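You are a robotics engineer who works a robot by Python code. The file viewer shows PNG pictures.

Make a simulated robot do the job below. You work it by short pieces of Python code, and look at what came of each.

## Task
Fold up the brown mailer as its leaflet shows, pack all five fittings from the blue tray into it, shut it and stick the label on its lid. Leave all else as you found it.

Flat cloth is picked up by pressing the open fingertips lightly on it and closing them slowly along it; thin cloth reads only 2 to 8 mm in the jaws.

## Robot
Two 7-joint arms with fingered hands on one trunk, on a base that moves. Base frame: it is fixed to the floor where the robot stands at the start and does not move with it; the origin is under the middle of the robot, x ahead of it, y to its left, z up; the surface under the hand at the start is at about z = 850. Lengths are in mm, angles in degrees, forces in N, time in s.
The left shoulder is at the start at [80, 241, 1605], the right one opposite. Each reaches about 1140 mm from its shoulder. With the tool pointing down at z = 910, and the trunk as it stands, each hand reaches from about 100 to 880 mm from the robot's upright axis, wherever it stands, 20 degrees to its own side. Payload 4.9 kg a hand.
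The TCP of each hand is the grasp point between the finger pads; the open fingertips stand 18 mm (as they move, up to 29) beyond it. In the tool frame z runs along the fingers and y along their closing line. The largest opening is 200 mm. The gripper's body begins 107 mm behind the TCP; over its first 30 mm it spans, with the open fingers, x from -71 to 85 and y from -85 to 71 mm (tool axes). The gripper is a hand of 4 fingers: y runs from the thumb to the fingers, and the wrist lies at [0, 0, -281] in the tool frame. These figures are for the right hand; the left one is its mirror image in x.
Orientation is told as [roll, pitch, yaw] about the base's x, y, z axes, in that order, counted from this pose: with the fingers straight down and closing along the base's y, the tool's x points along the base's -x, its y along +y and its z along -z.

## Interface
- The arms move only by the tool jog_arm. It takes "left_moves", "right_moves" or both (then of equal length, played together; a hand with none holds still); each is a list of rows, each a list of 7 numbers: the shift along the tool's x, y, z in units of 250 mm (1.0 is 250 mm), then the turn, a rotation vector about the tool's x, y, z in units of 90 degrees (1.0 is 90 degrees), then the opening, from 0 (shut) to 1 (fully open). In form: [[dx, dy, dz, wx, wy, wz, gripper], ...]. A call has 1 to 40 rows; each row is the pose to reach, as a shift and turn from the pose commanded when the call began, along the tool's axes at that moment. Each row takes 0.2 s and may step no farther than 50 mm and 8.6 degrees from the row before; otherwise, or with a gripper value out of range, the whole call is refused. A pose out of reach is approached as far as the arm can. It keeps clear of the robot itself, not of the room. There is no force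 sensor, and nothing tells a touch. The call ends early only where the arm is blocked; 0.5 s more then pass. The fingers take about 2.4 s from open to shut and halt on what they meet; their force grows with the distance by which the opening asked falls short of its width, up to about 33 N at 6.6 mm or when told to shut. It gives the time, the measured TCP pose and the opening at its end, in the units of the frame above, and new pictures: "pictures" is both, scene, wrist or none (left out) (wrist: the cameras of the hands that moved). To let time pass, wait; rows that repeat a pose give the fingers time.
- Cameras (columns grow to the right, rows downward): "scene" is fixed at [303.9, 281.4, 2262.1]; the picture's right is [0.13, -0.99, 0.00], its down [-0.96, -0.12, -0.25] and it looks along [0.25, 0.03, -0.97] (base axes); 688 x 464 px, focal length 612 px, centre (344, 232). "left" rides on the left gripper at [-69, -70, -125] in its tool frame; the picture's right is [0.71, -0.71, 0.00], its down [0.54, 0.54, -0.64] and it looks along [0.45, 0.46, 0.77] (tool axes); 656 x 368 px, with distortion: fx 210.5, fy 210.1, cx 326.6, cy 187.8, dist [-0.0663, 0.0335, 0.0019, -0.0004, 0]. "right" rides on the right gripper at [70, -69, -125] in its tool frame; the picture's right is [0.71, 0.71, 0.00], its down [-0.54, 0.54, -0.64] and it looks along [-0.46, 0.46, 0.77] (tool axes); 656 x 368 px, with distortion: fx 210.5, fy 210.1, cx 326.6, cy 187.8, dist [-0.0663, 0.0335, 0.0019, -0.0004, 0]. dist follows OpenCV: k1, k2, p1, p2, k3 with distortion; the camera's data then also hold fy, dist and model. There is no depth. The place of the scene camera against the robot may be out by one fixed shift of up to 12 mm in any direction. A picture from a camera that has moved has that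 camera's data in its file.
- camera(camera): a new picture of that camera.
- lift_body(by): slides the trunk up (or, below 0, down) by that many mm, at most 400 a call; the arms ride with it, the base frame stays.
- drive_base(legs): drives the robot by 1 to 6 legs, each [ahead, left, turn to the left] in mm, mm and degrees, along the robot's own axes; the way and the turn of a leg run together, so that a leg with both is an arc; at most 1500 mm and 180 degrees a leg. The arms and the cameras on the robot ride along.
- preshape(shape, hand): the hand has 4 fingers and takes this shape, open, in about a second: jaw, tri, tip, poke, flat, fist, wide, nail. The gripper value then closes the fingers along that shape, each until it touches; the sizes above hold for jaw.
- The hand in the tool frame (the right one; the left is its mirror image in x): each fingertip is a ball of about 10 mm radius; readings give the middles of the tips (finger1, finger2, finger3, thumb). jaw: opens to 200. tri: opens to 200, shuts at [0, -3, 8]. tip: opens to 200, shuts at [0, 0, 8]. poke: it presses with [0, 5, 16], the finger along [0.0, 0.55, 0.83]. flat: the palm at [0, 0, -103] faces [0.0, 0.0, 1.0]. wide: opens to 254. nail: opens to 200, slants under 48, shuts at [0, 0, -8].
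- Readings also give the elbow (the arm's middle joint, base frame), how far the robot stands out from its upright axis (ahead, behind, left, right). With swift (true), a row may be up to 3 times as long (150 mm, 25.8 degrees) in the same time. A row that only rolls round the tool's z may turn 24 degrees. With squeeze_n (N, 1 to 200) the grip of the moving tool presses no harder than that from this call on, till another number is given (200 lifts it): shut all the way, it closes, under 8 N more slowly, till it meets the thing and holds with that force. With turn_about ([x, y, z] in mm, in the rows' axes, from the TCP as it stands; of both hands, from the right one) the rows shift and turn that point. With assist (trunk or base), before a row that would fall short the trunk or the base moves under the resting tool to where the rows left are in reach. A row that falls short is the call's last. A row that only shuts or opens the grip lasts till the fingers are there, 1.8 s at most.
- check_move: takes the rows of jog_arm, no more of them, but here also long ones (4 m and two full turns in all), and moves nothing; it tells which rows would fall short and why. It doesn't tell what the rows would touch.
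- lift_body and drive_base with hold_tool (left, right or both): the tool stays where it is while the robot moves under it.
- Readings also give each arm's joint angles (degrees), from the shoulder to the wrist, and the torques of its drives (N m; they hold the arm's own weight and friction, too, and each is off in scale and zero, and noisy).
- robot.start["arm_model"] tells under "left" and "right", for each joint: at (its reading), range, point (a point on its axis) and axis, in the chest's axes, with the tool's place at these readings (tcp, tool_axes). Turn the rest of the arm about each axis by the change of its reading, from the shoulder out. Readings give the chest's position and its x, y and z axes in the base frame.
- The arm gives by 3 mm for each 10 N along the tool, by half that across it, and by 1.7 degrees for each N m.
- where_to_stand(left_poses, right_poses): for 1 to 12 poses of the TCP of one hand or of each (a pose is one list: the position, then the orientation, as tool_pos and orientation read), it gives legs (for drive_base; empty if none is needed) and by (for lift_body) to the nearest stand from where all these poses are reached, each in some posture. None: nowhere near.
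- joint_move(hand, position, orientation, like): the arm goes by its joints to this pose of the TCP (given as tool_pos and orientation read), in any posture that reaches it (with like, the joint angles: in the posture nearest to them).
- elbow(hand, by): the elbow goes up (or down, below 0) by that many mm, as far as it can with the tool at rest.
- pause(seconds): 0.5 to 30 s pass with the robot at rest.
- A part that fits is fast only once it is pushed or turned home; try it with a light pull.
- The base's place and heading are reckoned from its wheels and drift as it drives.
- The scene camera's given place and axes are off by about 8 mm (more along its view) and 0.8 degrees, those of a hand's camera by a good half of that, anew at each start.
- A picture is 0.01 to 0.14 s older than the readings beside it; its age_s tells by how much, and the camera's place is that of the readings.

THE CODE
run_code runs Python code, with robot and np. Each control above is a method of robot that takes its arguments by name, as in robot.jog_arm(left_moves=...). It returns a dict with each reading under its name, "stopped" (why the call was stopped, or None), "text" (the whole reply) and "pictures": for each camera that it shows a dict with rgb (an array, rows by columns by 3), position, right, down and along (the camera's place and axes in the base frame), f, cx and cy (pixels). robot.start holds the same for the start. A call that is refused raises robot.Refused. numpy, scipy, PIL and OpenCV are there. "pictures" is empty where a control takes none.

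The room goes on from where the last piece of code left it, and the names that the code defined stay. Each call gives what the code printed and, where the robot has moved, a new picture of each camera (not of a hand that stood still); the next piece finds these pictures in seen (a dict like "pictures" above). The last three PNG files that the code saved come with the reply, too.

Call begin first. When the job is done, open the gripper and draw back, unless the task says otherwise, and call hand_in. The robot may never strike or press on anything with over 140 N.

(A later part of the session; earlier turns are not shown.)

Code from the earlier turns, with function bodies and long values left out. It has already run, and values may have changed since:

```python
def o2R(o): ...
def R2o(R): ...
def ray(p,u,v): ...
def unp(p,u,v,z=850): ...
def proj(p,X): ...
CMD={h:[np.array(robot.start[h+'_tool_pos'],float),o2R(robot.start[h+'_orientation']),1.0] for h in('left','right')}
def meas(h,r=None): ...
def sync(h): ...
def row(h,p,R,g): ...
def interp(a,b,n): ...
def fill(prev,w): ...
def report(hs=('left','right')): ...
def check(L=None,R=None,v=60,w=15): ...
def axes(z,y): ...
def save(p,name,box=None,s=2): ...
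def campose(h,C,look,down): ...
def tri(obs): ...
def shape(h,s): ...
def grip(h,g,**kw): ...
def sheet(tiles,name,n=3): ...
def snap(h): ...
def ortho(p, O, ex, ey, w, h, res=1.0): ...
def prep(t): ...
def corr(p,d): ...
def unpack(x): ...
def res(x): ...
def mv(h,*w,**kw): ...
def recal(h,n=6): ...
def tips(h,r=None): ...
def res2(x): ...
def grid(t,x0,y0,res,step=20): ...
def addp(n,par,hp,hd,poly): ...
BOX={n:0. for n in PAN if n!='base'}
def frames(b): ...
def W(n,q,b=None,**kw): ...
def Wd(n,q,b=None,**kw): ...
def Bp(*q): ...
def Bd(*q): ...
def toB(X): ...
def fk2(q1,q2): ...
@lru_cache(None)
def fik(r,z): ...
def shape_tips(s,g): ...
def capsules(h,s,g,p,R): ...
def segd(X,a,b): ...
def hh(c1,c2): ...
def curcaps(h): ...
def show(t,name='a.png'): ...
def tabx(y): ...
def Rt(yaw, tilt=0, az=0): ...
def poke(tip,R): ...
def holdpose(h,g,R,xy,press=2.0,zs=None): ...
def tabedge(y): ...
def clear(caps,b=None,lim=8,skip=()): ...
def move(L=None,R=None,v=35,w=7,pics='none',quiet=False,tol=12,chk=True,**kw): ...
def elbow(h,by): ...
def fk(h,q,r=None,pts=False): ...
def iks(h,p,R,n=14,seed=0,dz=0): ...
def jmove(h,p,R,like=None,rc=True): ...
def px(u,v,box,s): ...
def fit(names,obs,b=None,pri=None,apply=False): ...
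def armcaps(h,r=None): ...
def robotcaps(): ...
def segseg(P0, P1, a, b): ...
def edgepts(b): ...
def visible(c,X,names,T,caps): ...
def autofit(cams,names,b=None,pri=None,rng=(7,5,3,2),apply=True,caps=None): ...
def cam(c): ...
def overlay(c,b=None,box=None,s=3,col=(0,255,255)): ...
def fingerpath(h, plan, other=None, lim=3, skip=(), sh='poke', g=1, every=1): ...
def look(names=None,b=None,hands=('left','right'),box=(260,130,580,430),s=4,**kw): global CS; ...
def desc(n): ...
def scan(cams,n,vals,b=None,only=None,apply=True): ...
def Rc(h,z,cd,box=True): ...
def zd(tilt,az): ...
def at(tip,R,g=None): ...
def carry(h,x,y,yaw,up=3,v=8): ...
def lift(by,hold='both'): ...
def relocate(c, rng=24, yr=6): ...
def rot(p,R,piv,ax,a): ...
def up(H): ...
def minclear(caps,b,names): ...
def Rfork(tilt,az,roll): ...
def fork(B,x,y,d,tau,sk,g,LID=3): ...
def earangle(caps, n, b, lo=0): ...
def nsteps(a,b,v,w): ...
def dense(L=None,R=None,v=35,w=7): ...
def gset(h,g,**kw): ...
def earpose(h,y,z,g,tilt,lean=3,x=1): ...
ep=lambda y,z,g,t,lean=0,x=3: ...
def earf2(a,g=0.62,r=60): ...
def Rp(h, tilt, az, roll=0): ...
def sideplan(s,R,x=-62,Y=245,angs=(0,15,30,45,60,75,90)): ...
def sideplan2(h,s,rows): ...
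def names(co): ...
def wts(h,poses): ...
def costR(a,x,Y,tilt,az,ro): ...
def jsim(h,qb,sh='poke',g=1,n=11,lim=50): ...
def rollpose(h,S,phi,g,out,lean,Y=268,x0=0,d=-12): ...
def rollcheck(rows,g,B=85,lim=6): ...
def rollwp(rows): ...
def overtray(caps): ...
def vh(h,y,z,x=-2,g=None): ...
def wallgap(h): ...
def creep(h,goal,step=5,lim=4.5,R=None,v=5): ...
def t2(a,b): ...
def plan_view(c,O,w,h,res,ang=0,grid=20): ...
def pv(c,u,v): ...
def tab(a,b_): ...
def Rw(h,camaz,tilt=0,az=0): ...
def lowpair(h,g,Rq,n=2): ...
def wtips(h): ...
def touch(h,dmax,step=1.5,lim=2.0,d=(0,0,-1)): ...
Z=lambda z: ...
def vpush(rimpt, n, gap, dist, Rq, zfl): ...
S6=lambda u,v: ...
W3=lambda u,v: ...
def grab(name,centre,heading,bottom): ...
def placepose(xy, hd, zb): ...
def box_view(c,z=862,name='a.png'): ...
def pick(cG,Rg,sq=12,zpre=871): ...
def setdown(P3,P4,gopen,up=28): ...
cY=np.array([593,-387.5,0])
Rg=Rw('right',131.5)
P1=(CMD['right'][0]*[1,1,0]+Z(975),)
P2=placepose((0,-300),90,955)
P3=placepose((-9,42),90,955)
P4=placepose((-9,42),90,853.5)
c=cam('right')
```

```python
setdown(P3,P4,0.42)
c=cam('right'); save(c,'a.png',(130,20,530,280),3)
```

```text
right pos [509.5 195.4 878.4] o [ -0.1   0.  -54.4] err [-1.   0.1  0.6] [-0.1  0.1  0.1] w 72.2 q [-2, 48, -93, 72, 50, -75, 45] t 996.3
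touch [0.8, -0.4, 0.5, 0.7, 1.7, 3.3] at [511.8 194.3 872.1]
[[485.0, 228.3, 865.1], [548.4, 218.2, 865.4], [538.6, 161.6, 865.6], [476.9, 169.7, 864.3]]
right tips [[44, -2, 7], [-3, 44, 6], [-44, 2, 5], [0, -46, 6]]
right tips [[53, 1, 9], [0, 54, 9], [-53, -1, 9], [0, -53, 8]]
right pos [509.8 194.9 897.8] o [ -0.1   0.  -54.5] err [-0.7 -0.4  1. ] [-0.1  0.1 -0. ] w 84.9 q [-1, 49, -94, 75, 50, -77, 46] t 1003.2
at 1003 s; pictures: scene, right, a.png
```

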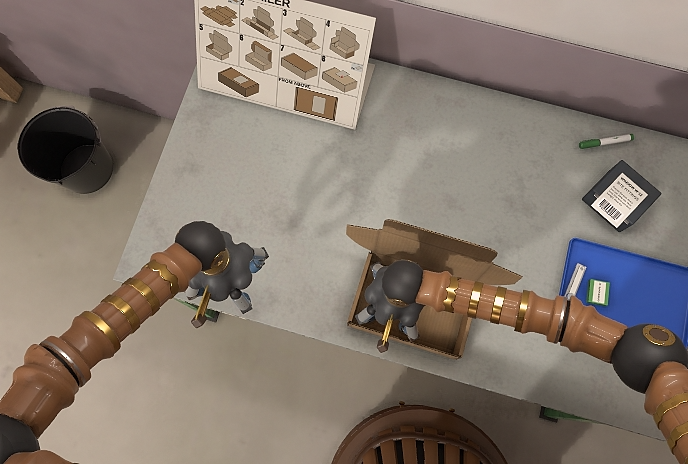

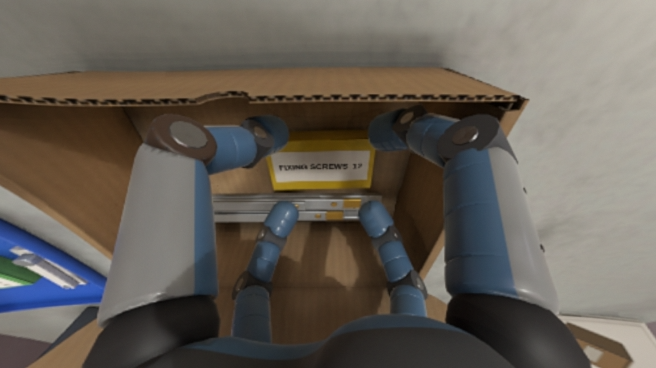

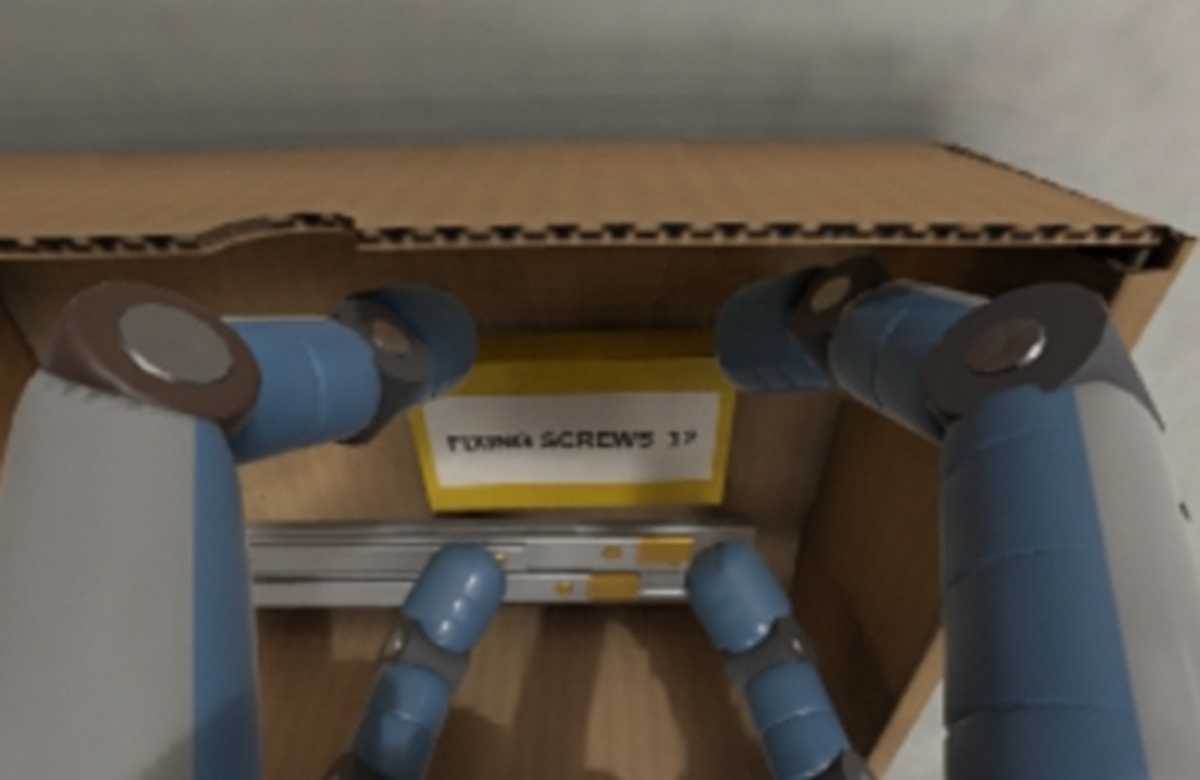

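```python
cG=np.array([609.7,-275.6,0]); Rg=Rw('right',131.5)
p_,R_,_=CMD['right']
mv('right',(p_*[1,1,0]+Z(975),),v=12,quiet=True)
mv('right',(Bp(-9,-300,0)*[1,1,0]+Z(975),R_,0.35),at(cG+[-3,-10,960],Rg),at(cG+[-3,-10,915],Rg),v=25)
c=cam('right'); show(plan_view(c,np.array([610,-260,868.5]),1100,960,1/5),'a.png'); print(wtips('right'))
box_view(cam('scene'),865,'b.png')
```

```text
right pos [ 605.7 -285.1  924.3] o [ -0.1   0.3 -93.2] err [-1.   0.5  1.3] [0.3 0.1 0.3] w 69.8 q [60, 55, -109, 93, 53, -76, 46] t 1010.5
[[ 608.6 -240.7  916.5]
 [ 650.1 -287.4  915.8]
 [ 603.  -329.8  915.3]
 [ 561.3 -283.   916.7]]
at 1010 s; pictures: scene, right, a.png, b.png
```

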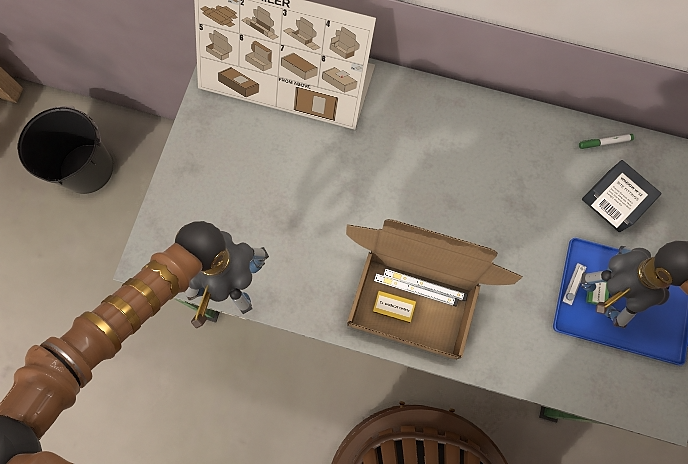

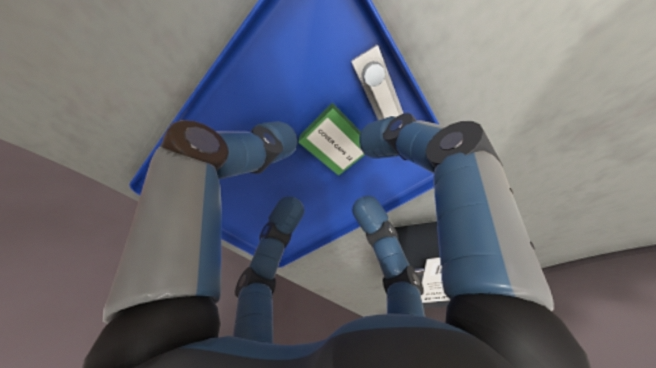

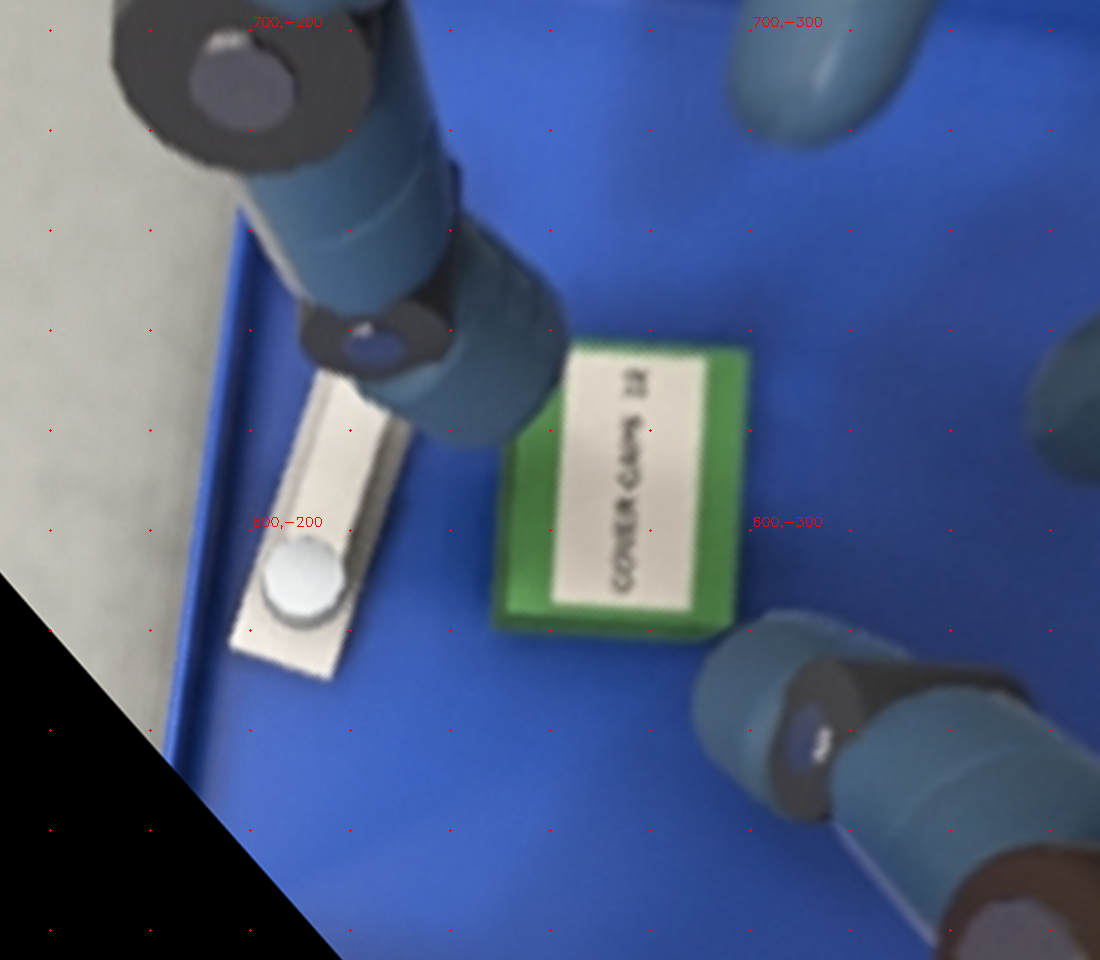

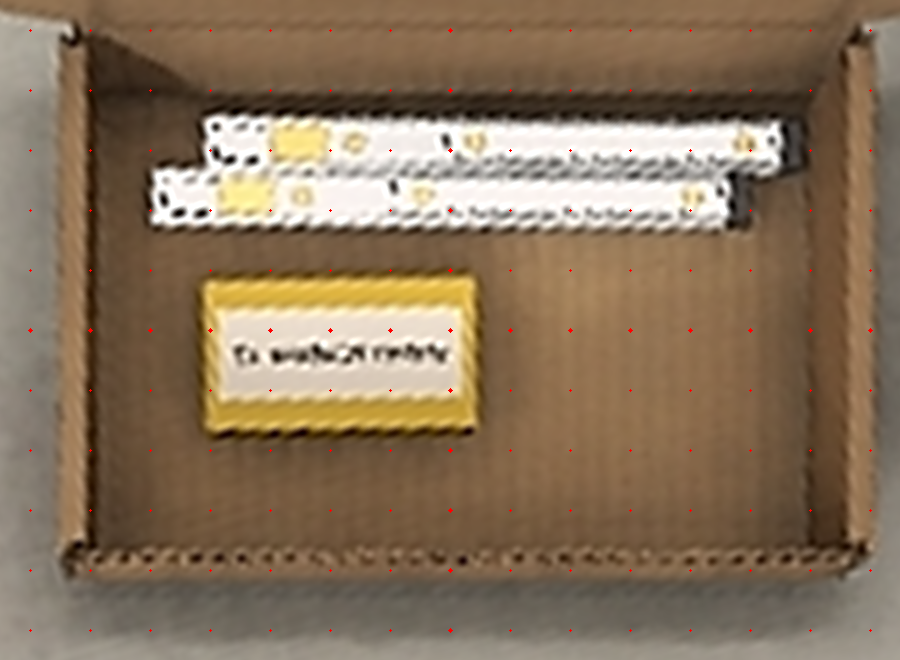

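```python
c2=pick((606.5,-285.6),Rg,sq=8,zpre=878)
```

```text
right pos [ 606.4 -286.8  888.3] o [  0.    0.2 -93.7] err [-0.1 -1.2  2.3] [ 0.2 -0.  -0.2] w 69.8 q [59, 53, -110, 88, 52, -73, 46] t 1012.7
touch [1.1, 1.8, 1.3, 1.0, 0.8, 0.9, 1.3, 1.5, 0.7, 1.2, 1.8] at [ 606.4 -286.3  874.6]
[[609.7, -242.0, 866.8], [650.8, -289.0, 866.2], [603.3, -331.0, 865.6], [562.1, -283.8, 866.9]]
right tips [[37, 0, 8], [1, 39, 8], [-25, -1, 9], [0, -36, 7]]
right tips [[36, 0, 8], [-1, 36, 8], [-23, 0, 8], [0, -34, 7]]
[[609.6, -249.9, 867.6], [643.4, -289.0, 867.7], [605.5, -308.4, 867.6], [573.6, -283.2, 868.4]] 48.4
right pos [ 606.6 -285.2  899.5] o [  0.    0.2 -93.7] err [0.1 0.4 0.5] [ 0.2 -0.  -0.2] w 48.9 q [60, 54, -110, 90, 52, -74, 46] t 1024.2
[[609.1, -249.6, 891.6], [642.0, -287.3, 892.0], [605.5, -308.2, 892.2], [573.0, -283.7, 890.8]]
at 1025 s; pictures: scene, right, a.png
```

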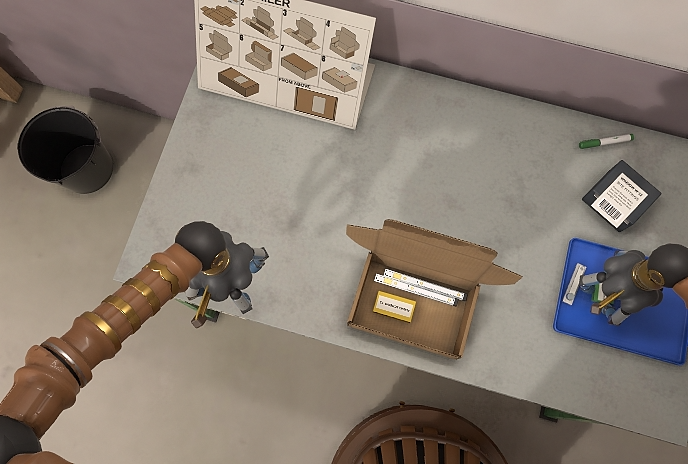

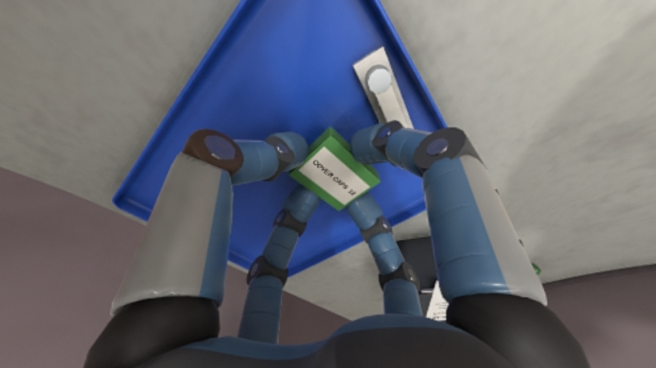

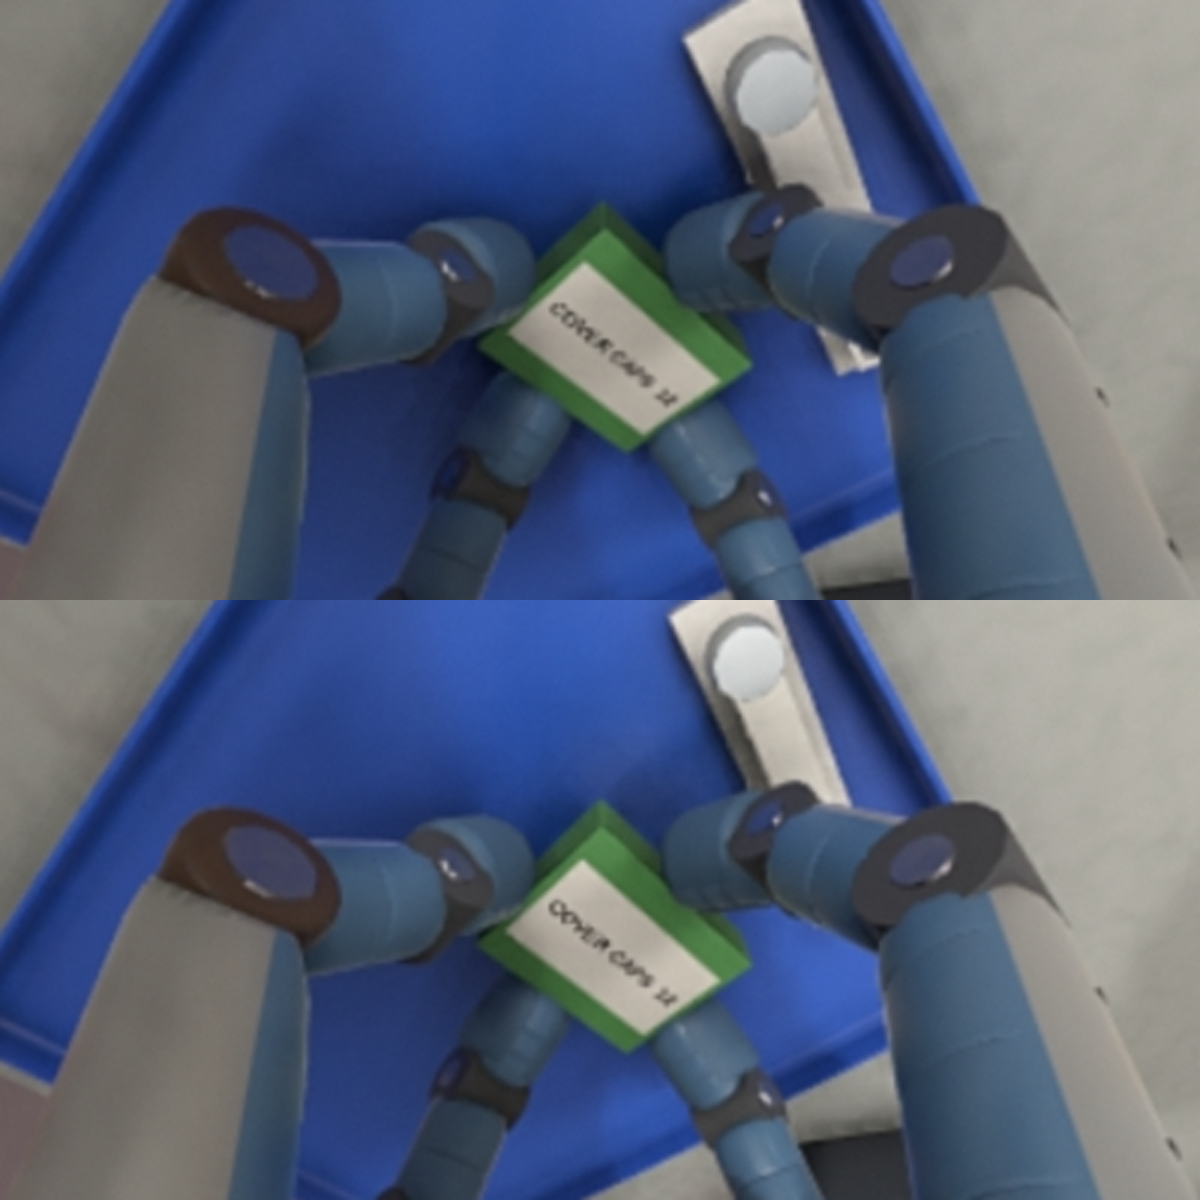

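```python
grab('green',(607.5,-279,890),-3.5,853.5+25)
P1=(CMD['right'][0]*[1,1,0]+Z(975),); P2=placepose((0,-300),45,955); P3=placepose((-11,-49),45,955); P4=placepose((-11,-49),45,853.5)
print(toB(P4[0]))
for g in (0.25,0.34): print(g,clear(capsules('right','jaw',g,*P4),BOX,8,('base','table')))
mv('right',P1,P2,P3,v=20)
look(['x','y','yaw'],hands=('right',),box=(320,190,560,400),s=3,pri={'x':3,'y':3,'yaw':1},rng=(3,2))
```

```text
[ -6.71951229 -54.12224804  22.5       ]
0.25 {'f3a/TR': 6.8, 'tha/TR': 6.8, 'f3a/IR': 5.0, 'f3b/IR': 6.0, 'tha/IR': 5.1, 'thb/IR': 6.1}
0.34 {'tha/eFR': 5.0, 'thb/eFR': 6.0, 'f3a/eBR': 5.0, 'f3b/eBR': 6.0, 'f3a/TR': 3.0, 'f3b/TR': 5.9, 'tha/TR': 3.0, 'thb/TR': 5.9, 'f3a/IR': 0.9, 'f3b/IR': 1.9, 'tha/IR': 0.8, 'thb/IR': 1.8}
right pos [495.6  99.8 975.1] o [  0.   -0.1 -54.6] err [-1.3 -0.3 -0.4] [-0.1 -0.1 -0.1] w 49.2 q [18, 51, -100, 97, 50, -87, 49] t 1031.0
{'x': '512.6±0.2', 'y': '152.6±0.3', 'yaw': '-9.3±0.1'} n [312, 274] med 0.63
at 1031 s; pictures: scene, right, a.png, b.png
```

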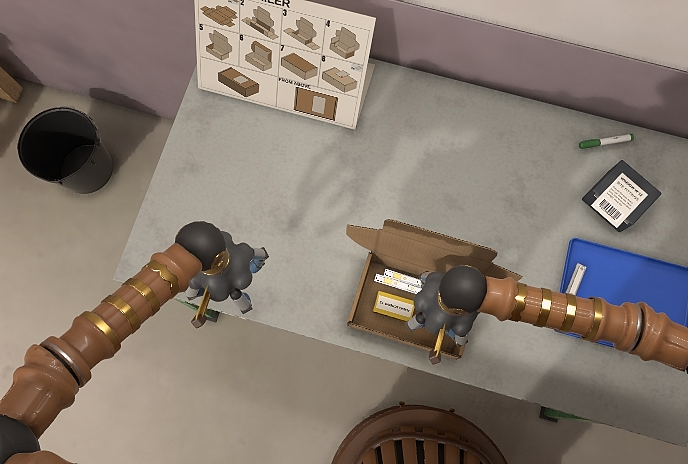

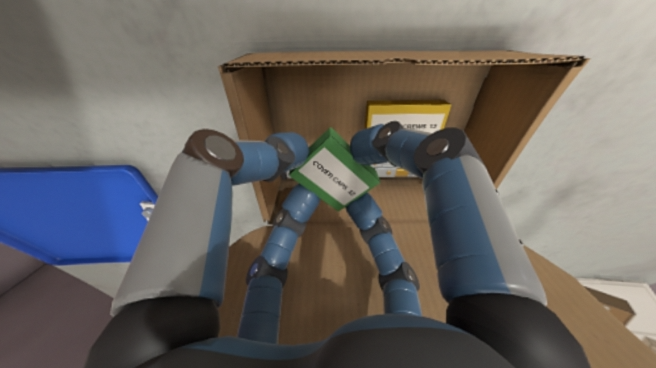

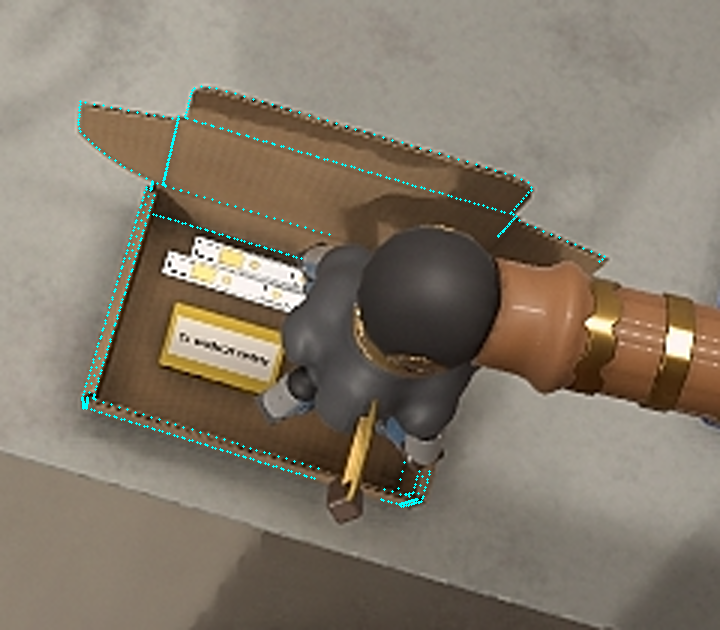

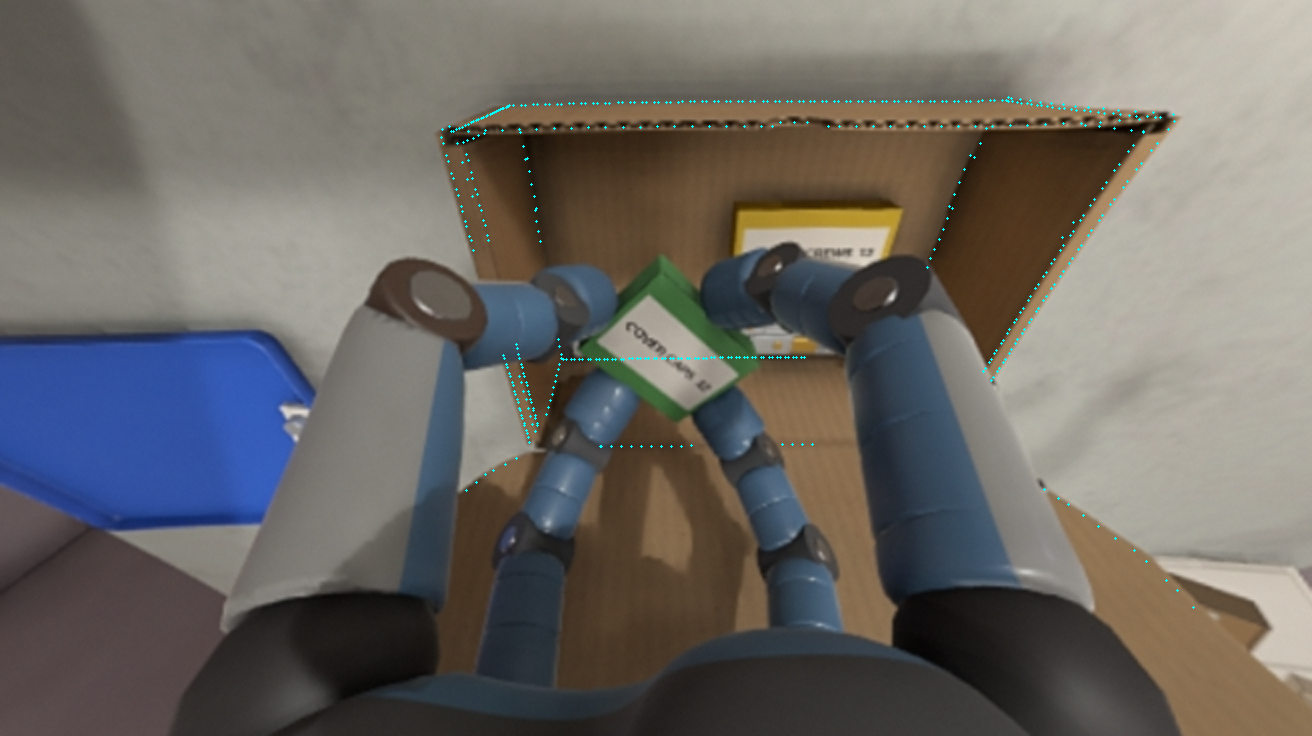

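```python
P3=placepose((-11,-48),45,955); P4=placepose((-11,-48),45,853.5)
setdown(P3,P4,0.32)
c=cam('right'); save(c,'a.png',(130,20,530,280),3)
```

```text
right pos [497.8 100.8 880.2] o [  0.    0.  -54.5] err [ 0.4 -0.5  0.2] [ 0.   0.  -0.2] w 49.3 q [16, 46, -102, 86, 45, -78, 44] t 1035.8
touch [0.0, 0.2, -1.3, -0.2, -0.6, 0.7, 1.5] at [497.2 102.4 871.5]
[[476.6, 131.7, 864.9], [526.8, 123.4, 865.0], [512.0, 82.4, 865.0], [469.3, 83.1, 864.1]]
right tips [[32, -1, 3], [0, 32, 3], [-27, 0, 1], [0, -36, 4]]
right tips [[38, -1, 7], [1, 38, 7], [-35, 0, 7], [0, -38, 7]]
right pos [498.5 102.4 897.9] o [  0.1   0.1 -54.6] err [ 1.1  1.1 -0.1] [ 0.1 -0.  -0.3] w 64.4 q [16, 47, -102, 88, 46, -80, 45] t 1043.0
at 1043 s; pictures: scene, right, a.png
```

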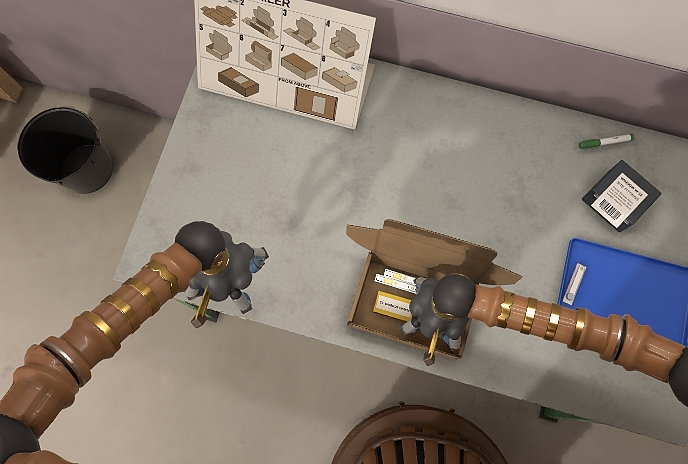

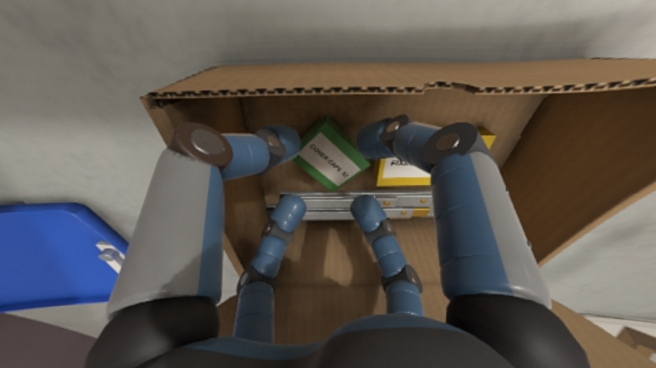

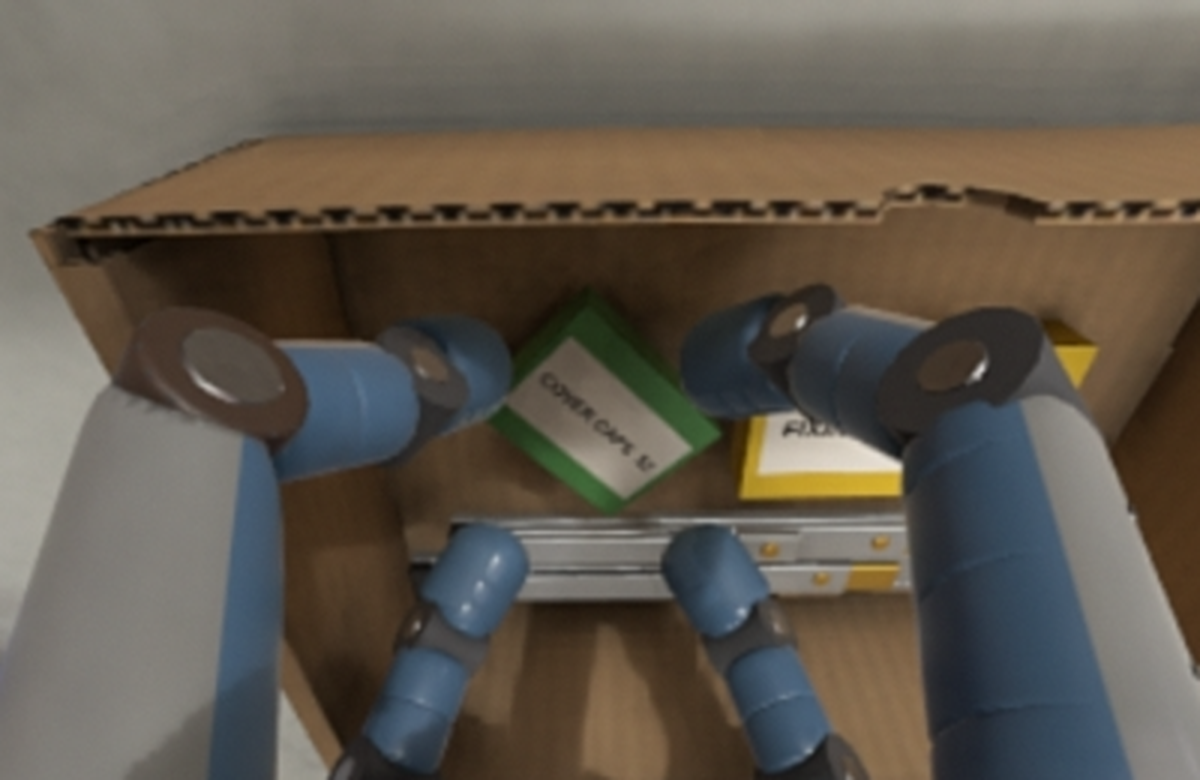

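```python
p_,R_,_=CMD['right']
mv('right',(p_*[1,1,0]+Z(975),),v=12,quiet=True)
nH=np.array([np.cos(np.radians(72)),np.sin(np.radians(72)),0]); tipA=np.array([636,-206.5,0]); Rg=Rw('right',117)
mv('right',(Bp(-9,-300,0)*[1,1,0]+Z(975),R_,0.5),at(tipA-60*nH+Z(960),Rg),at(tipA-60*nH+Z(900),Rg),v=25)
c=cam('right'); cH1=c; show(plan_view(c,np.array([620,-225,866.]),900,900,1/6,grid=10),'a.png'); print(wtips('right'))
box_view(cam('scene'),865,'b.png')
```

```text
right pos [ 617.2 -262.8  908.4] o [   0.     0.  -108.1] err [-0.3  0.8  0.4] [ 0.   0.  -0.1] w 99.7 q [58, 51, -105, 90, 50, -78, 60] t 1049.8
[[ 635.7 -206.9  900.9]
 [ 673.2 -280.6  899.5]
 [ 598.8 -318.8  900.4]
 [ 559.7 -244.4  900.6]]
at 1050 s; pictures: scene, right, a.png, b.png
```

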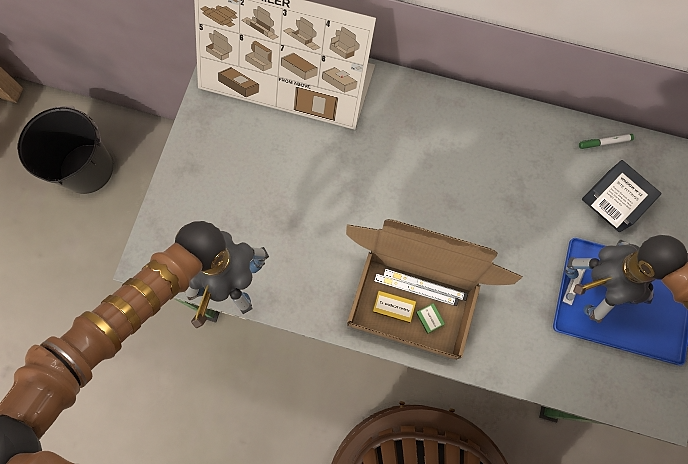

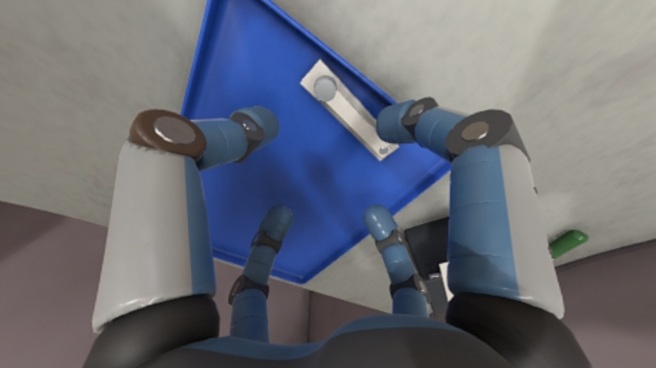

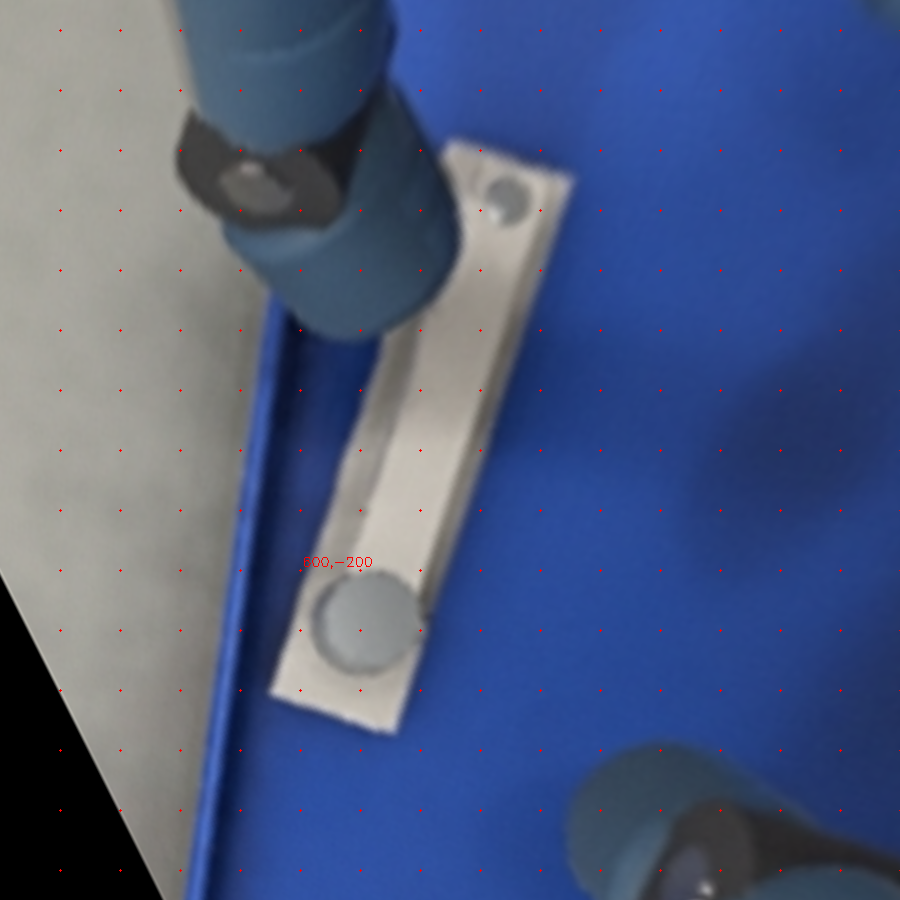

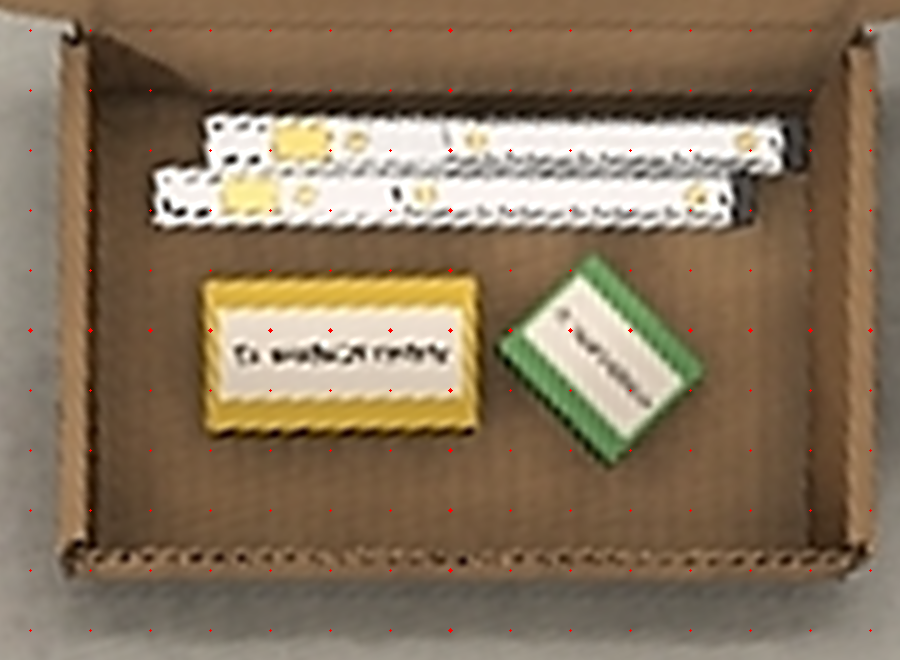

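```python
tipA=np.array([631,-206.3,0])
mv('right',at(tipA-60*nH+Z(878),Rg),v=6,quiet=True)
touch('right',9,step=1.5,lim=2.2); print(wtips('right').tolist())
p_=CMD['right'][0].copy()
mv('right',(p_-4*nH,),(p_-6*nH-Z(2),),(p_-34*nH-Z(2),),v=3); print(wtips('right').tolist())
mv('right',(p_-29*nH-Z(2),),(p_-29*nH+Z(35),),v=6)
c=cam('right'); show(plan_view(c,np.array([615,-255,866.]),900,900,1/6,grid=10),'a.png')
```

```text
touch [0.4, 0.1, 0.0, -0.1, 0.3, 1.1] at [ 612.7 -264.3  878.1]
[[631.1, -208.3, 870.6], [668.7, -282.0, 869.3], [594.4, -320.3, 870.1], [555.1, -246.0, 870.2]]
right pos [ 601.7 -294.8  875.2] o [ 1.000e-01  1.000e-01 -1.081e+02] err [-0.3  0.9  0.2] [ 0.1 -0.1 -0.1] w 99.8 q [62, 50, -108, 88, 49, -74, 56] t 1057.0
[[620.3, -237.5, 867.0], [657.7, -312.6, 866.4], [583.3, -350.7, 867.1], [544.2, -276.4, 867.3]]
right pos [ 603.4 -290.8  912.1] o [ 1.000e-01  0.000e+00 -1.081e+02] err [-0.1  0.1  0.1] [-0.  -0.1 -0.1] w 100.1 q [62, 52, -107, 92, 50, -78, 58] t 1059.0
at 1059 s; pictures: scene, right, a.png
```

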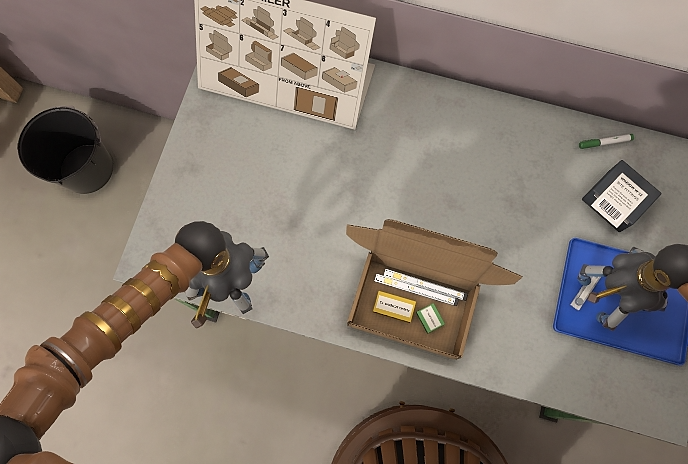

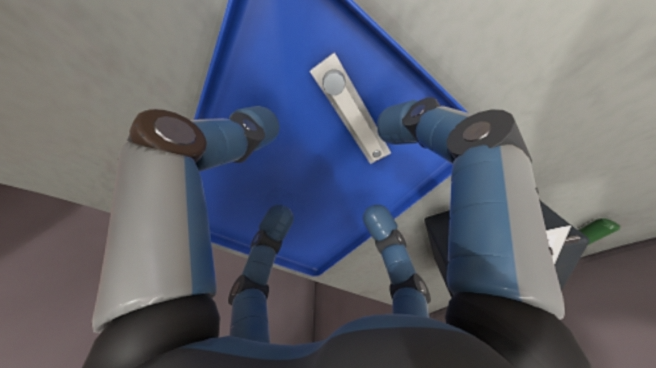

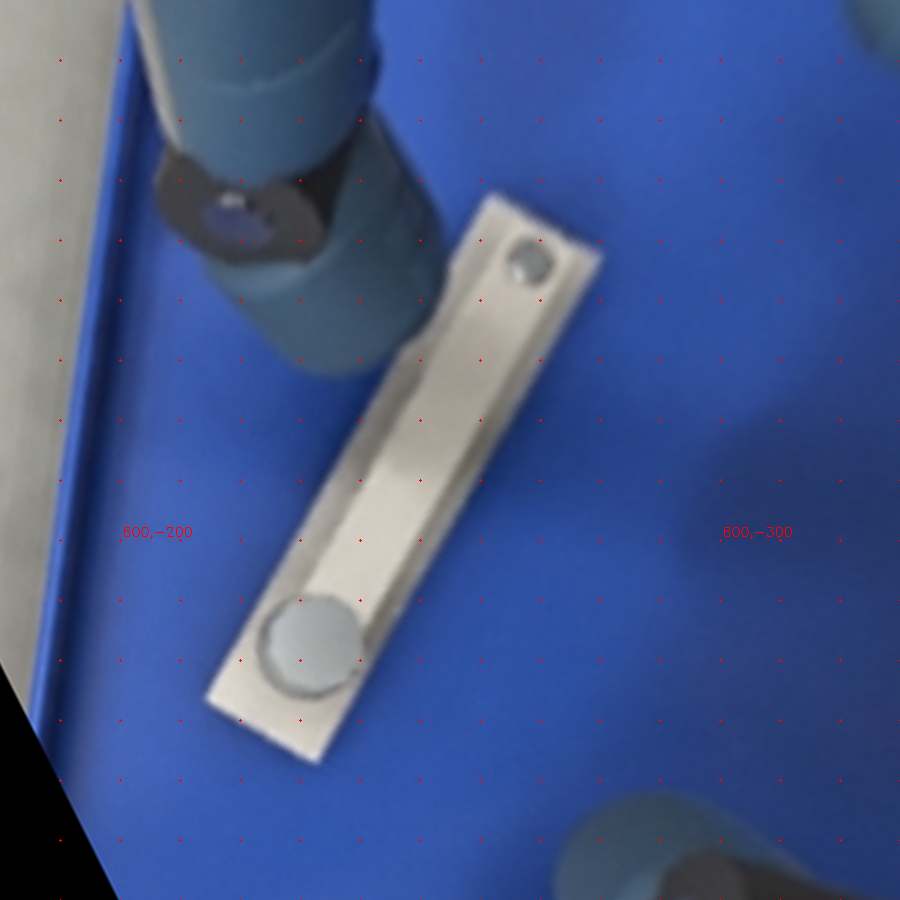

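```python
cHd=np.array([610.5,-248.6,0]); Rg=Rw('right',240.7)
mv('right',(CMD['right'][0]+Z(20),None,0.28),at(cHd+Z(925),Rg),v=15,w=8); gset('right',0.28)
c=cam('right'); show(plan_view(c,np.array([615,-255,866.]),900,900,1/6,grid=10),'b.png')
c2=pick(cHd,Rg,sq=14,zpre=874)
```

```text
right pos [ 610.4 -247.5  932.6] o [-0.1  0.3 16. ] err [-0.1  1.1 -0.4] [-0.2  0.3  0.3] w 56.4 q [48, 71, -122, 94, 66, -62, -49] t 1063.5
right tips [[38, 0, 8], [0, 39, 8], [-38, 0, 8], [0, -38, 8]]
right pos [ 611.  -248.5  882.2] o [-0.1  0.3 15.8] err [0.5 0.1 0.2] [-0.2  0.3  0.1] w 56.4 q [47, 66, -123, 87, 64, -59, -51] t 1066.3
touch [0.9, -0.5, 0.5, -1.0, -0.3, 0.7, 1.4, 0.2, 1.2, 3.1] at [ 610.  -249.1  873.1]
[[573.5, -259.6, 865.4], [599.4, -212.0, 865.2], [646.1, -237.8, 864.5], [620.4, -286.1, 864.7]]
right tips [[28, 0, 9], [0, 31, 7], [-30, 0, 8], [0, -27, 8]]
right tips [[21, -2, 7], [0, 24, 7], [-24, 2, 7], [0, -20, 7]]
[[590.5, -256.0, 866.6], [603.7, -225.0, 866.6], [632.4, -240.6, 865.9], [615.4, -268.1, 866.3]] 29.5
right pos [ 609.7 -247.7  896.4] o [ 0.   0.4 15.8] err [-0.8  0.9  0.2] [-0.1  0.4  0.1] w 26.3 q [47, 68, -123, 89, 64, -60, -50] t 1076.0
[[598.3, -255.2, 893.2], [608.4, -233.7, 894.1], [622.8, -240.7, 894.1], [612.5, -261.7, 892.6]]
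at 1077 s; pictures: scene, right, b.png, a.png
```

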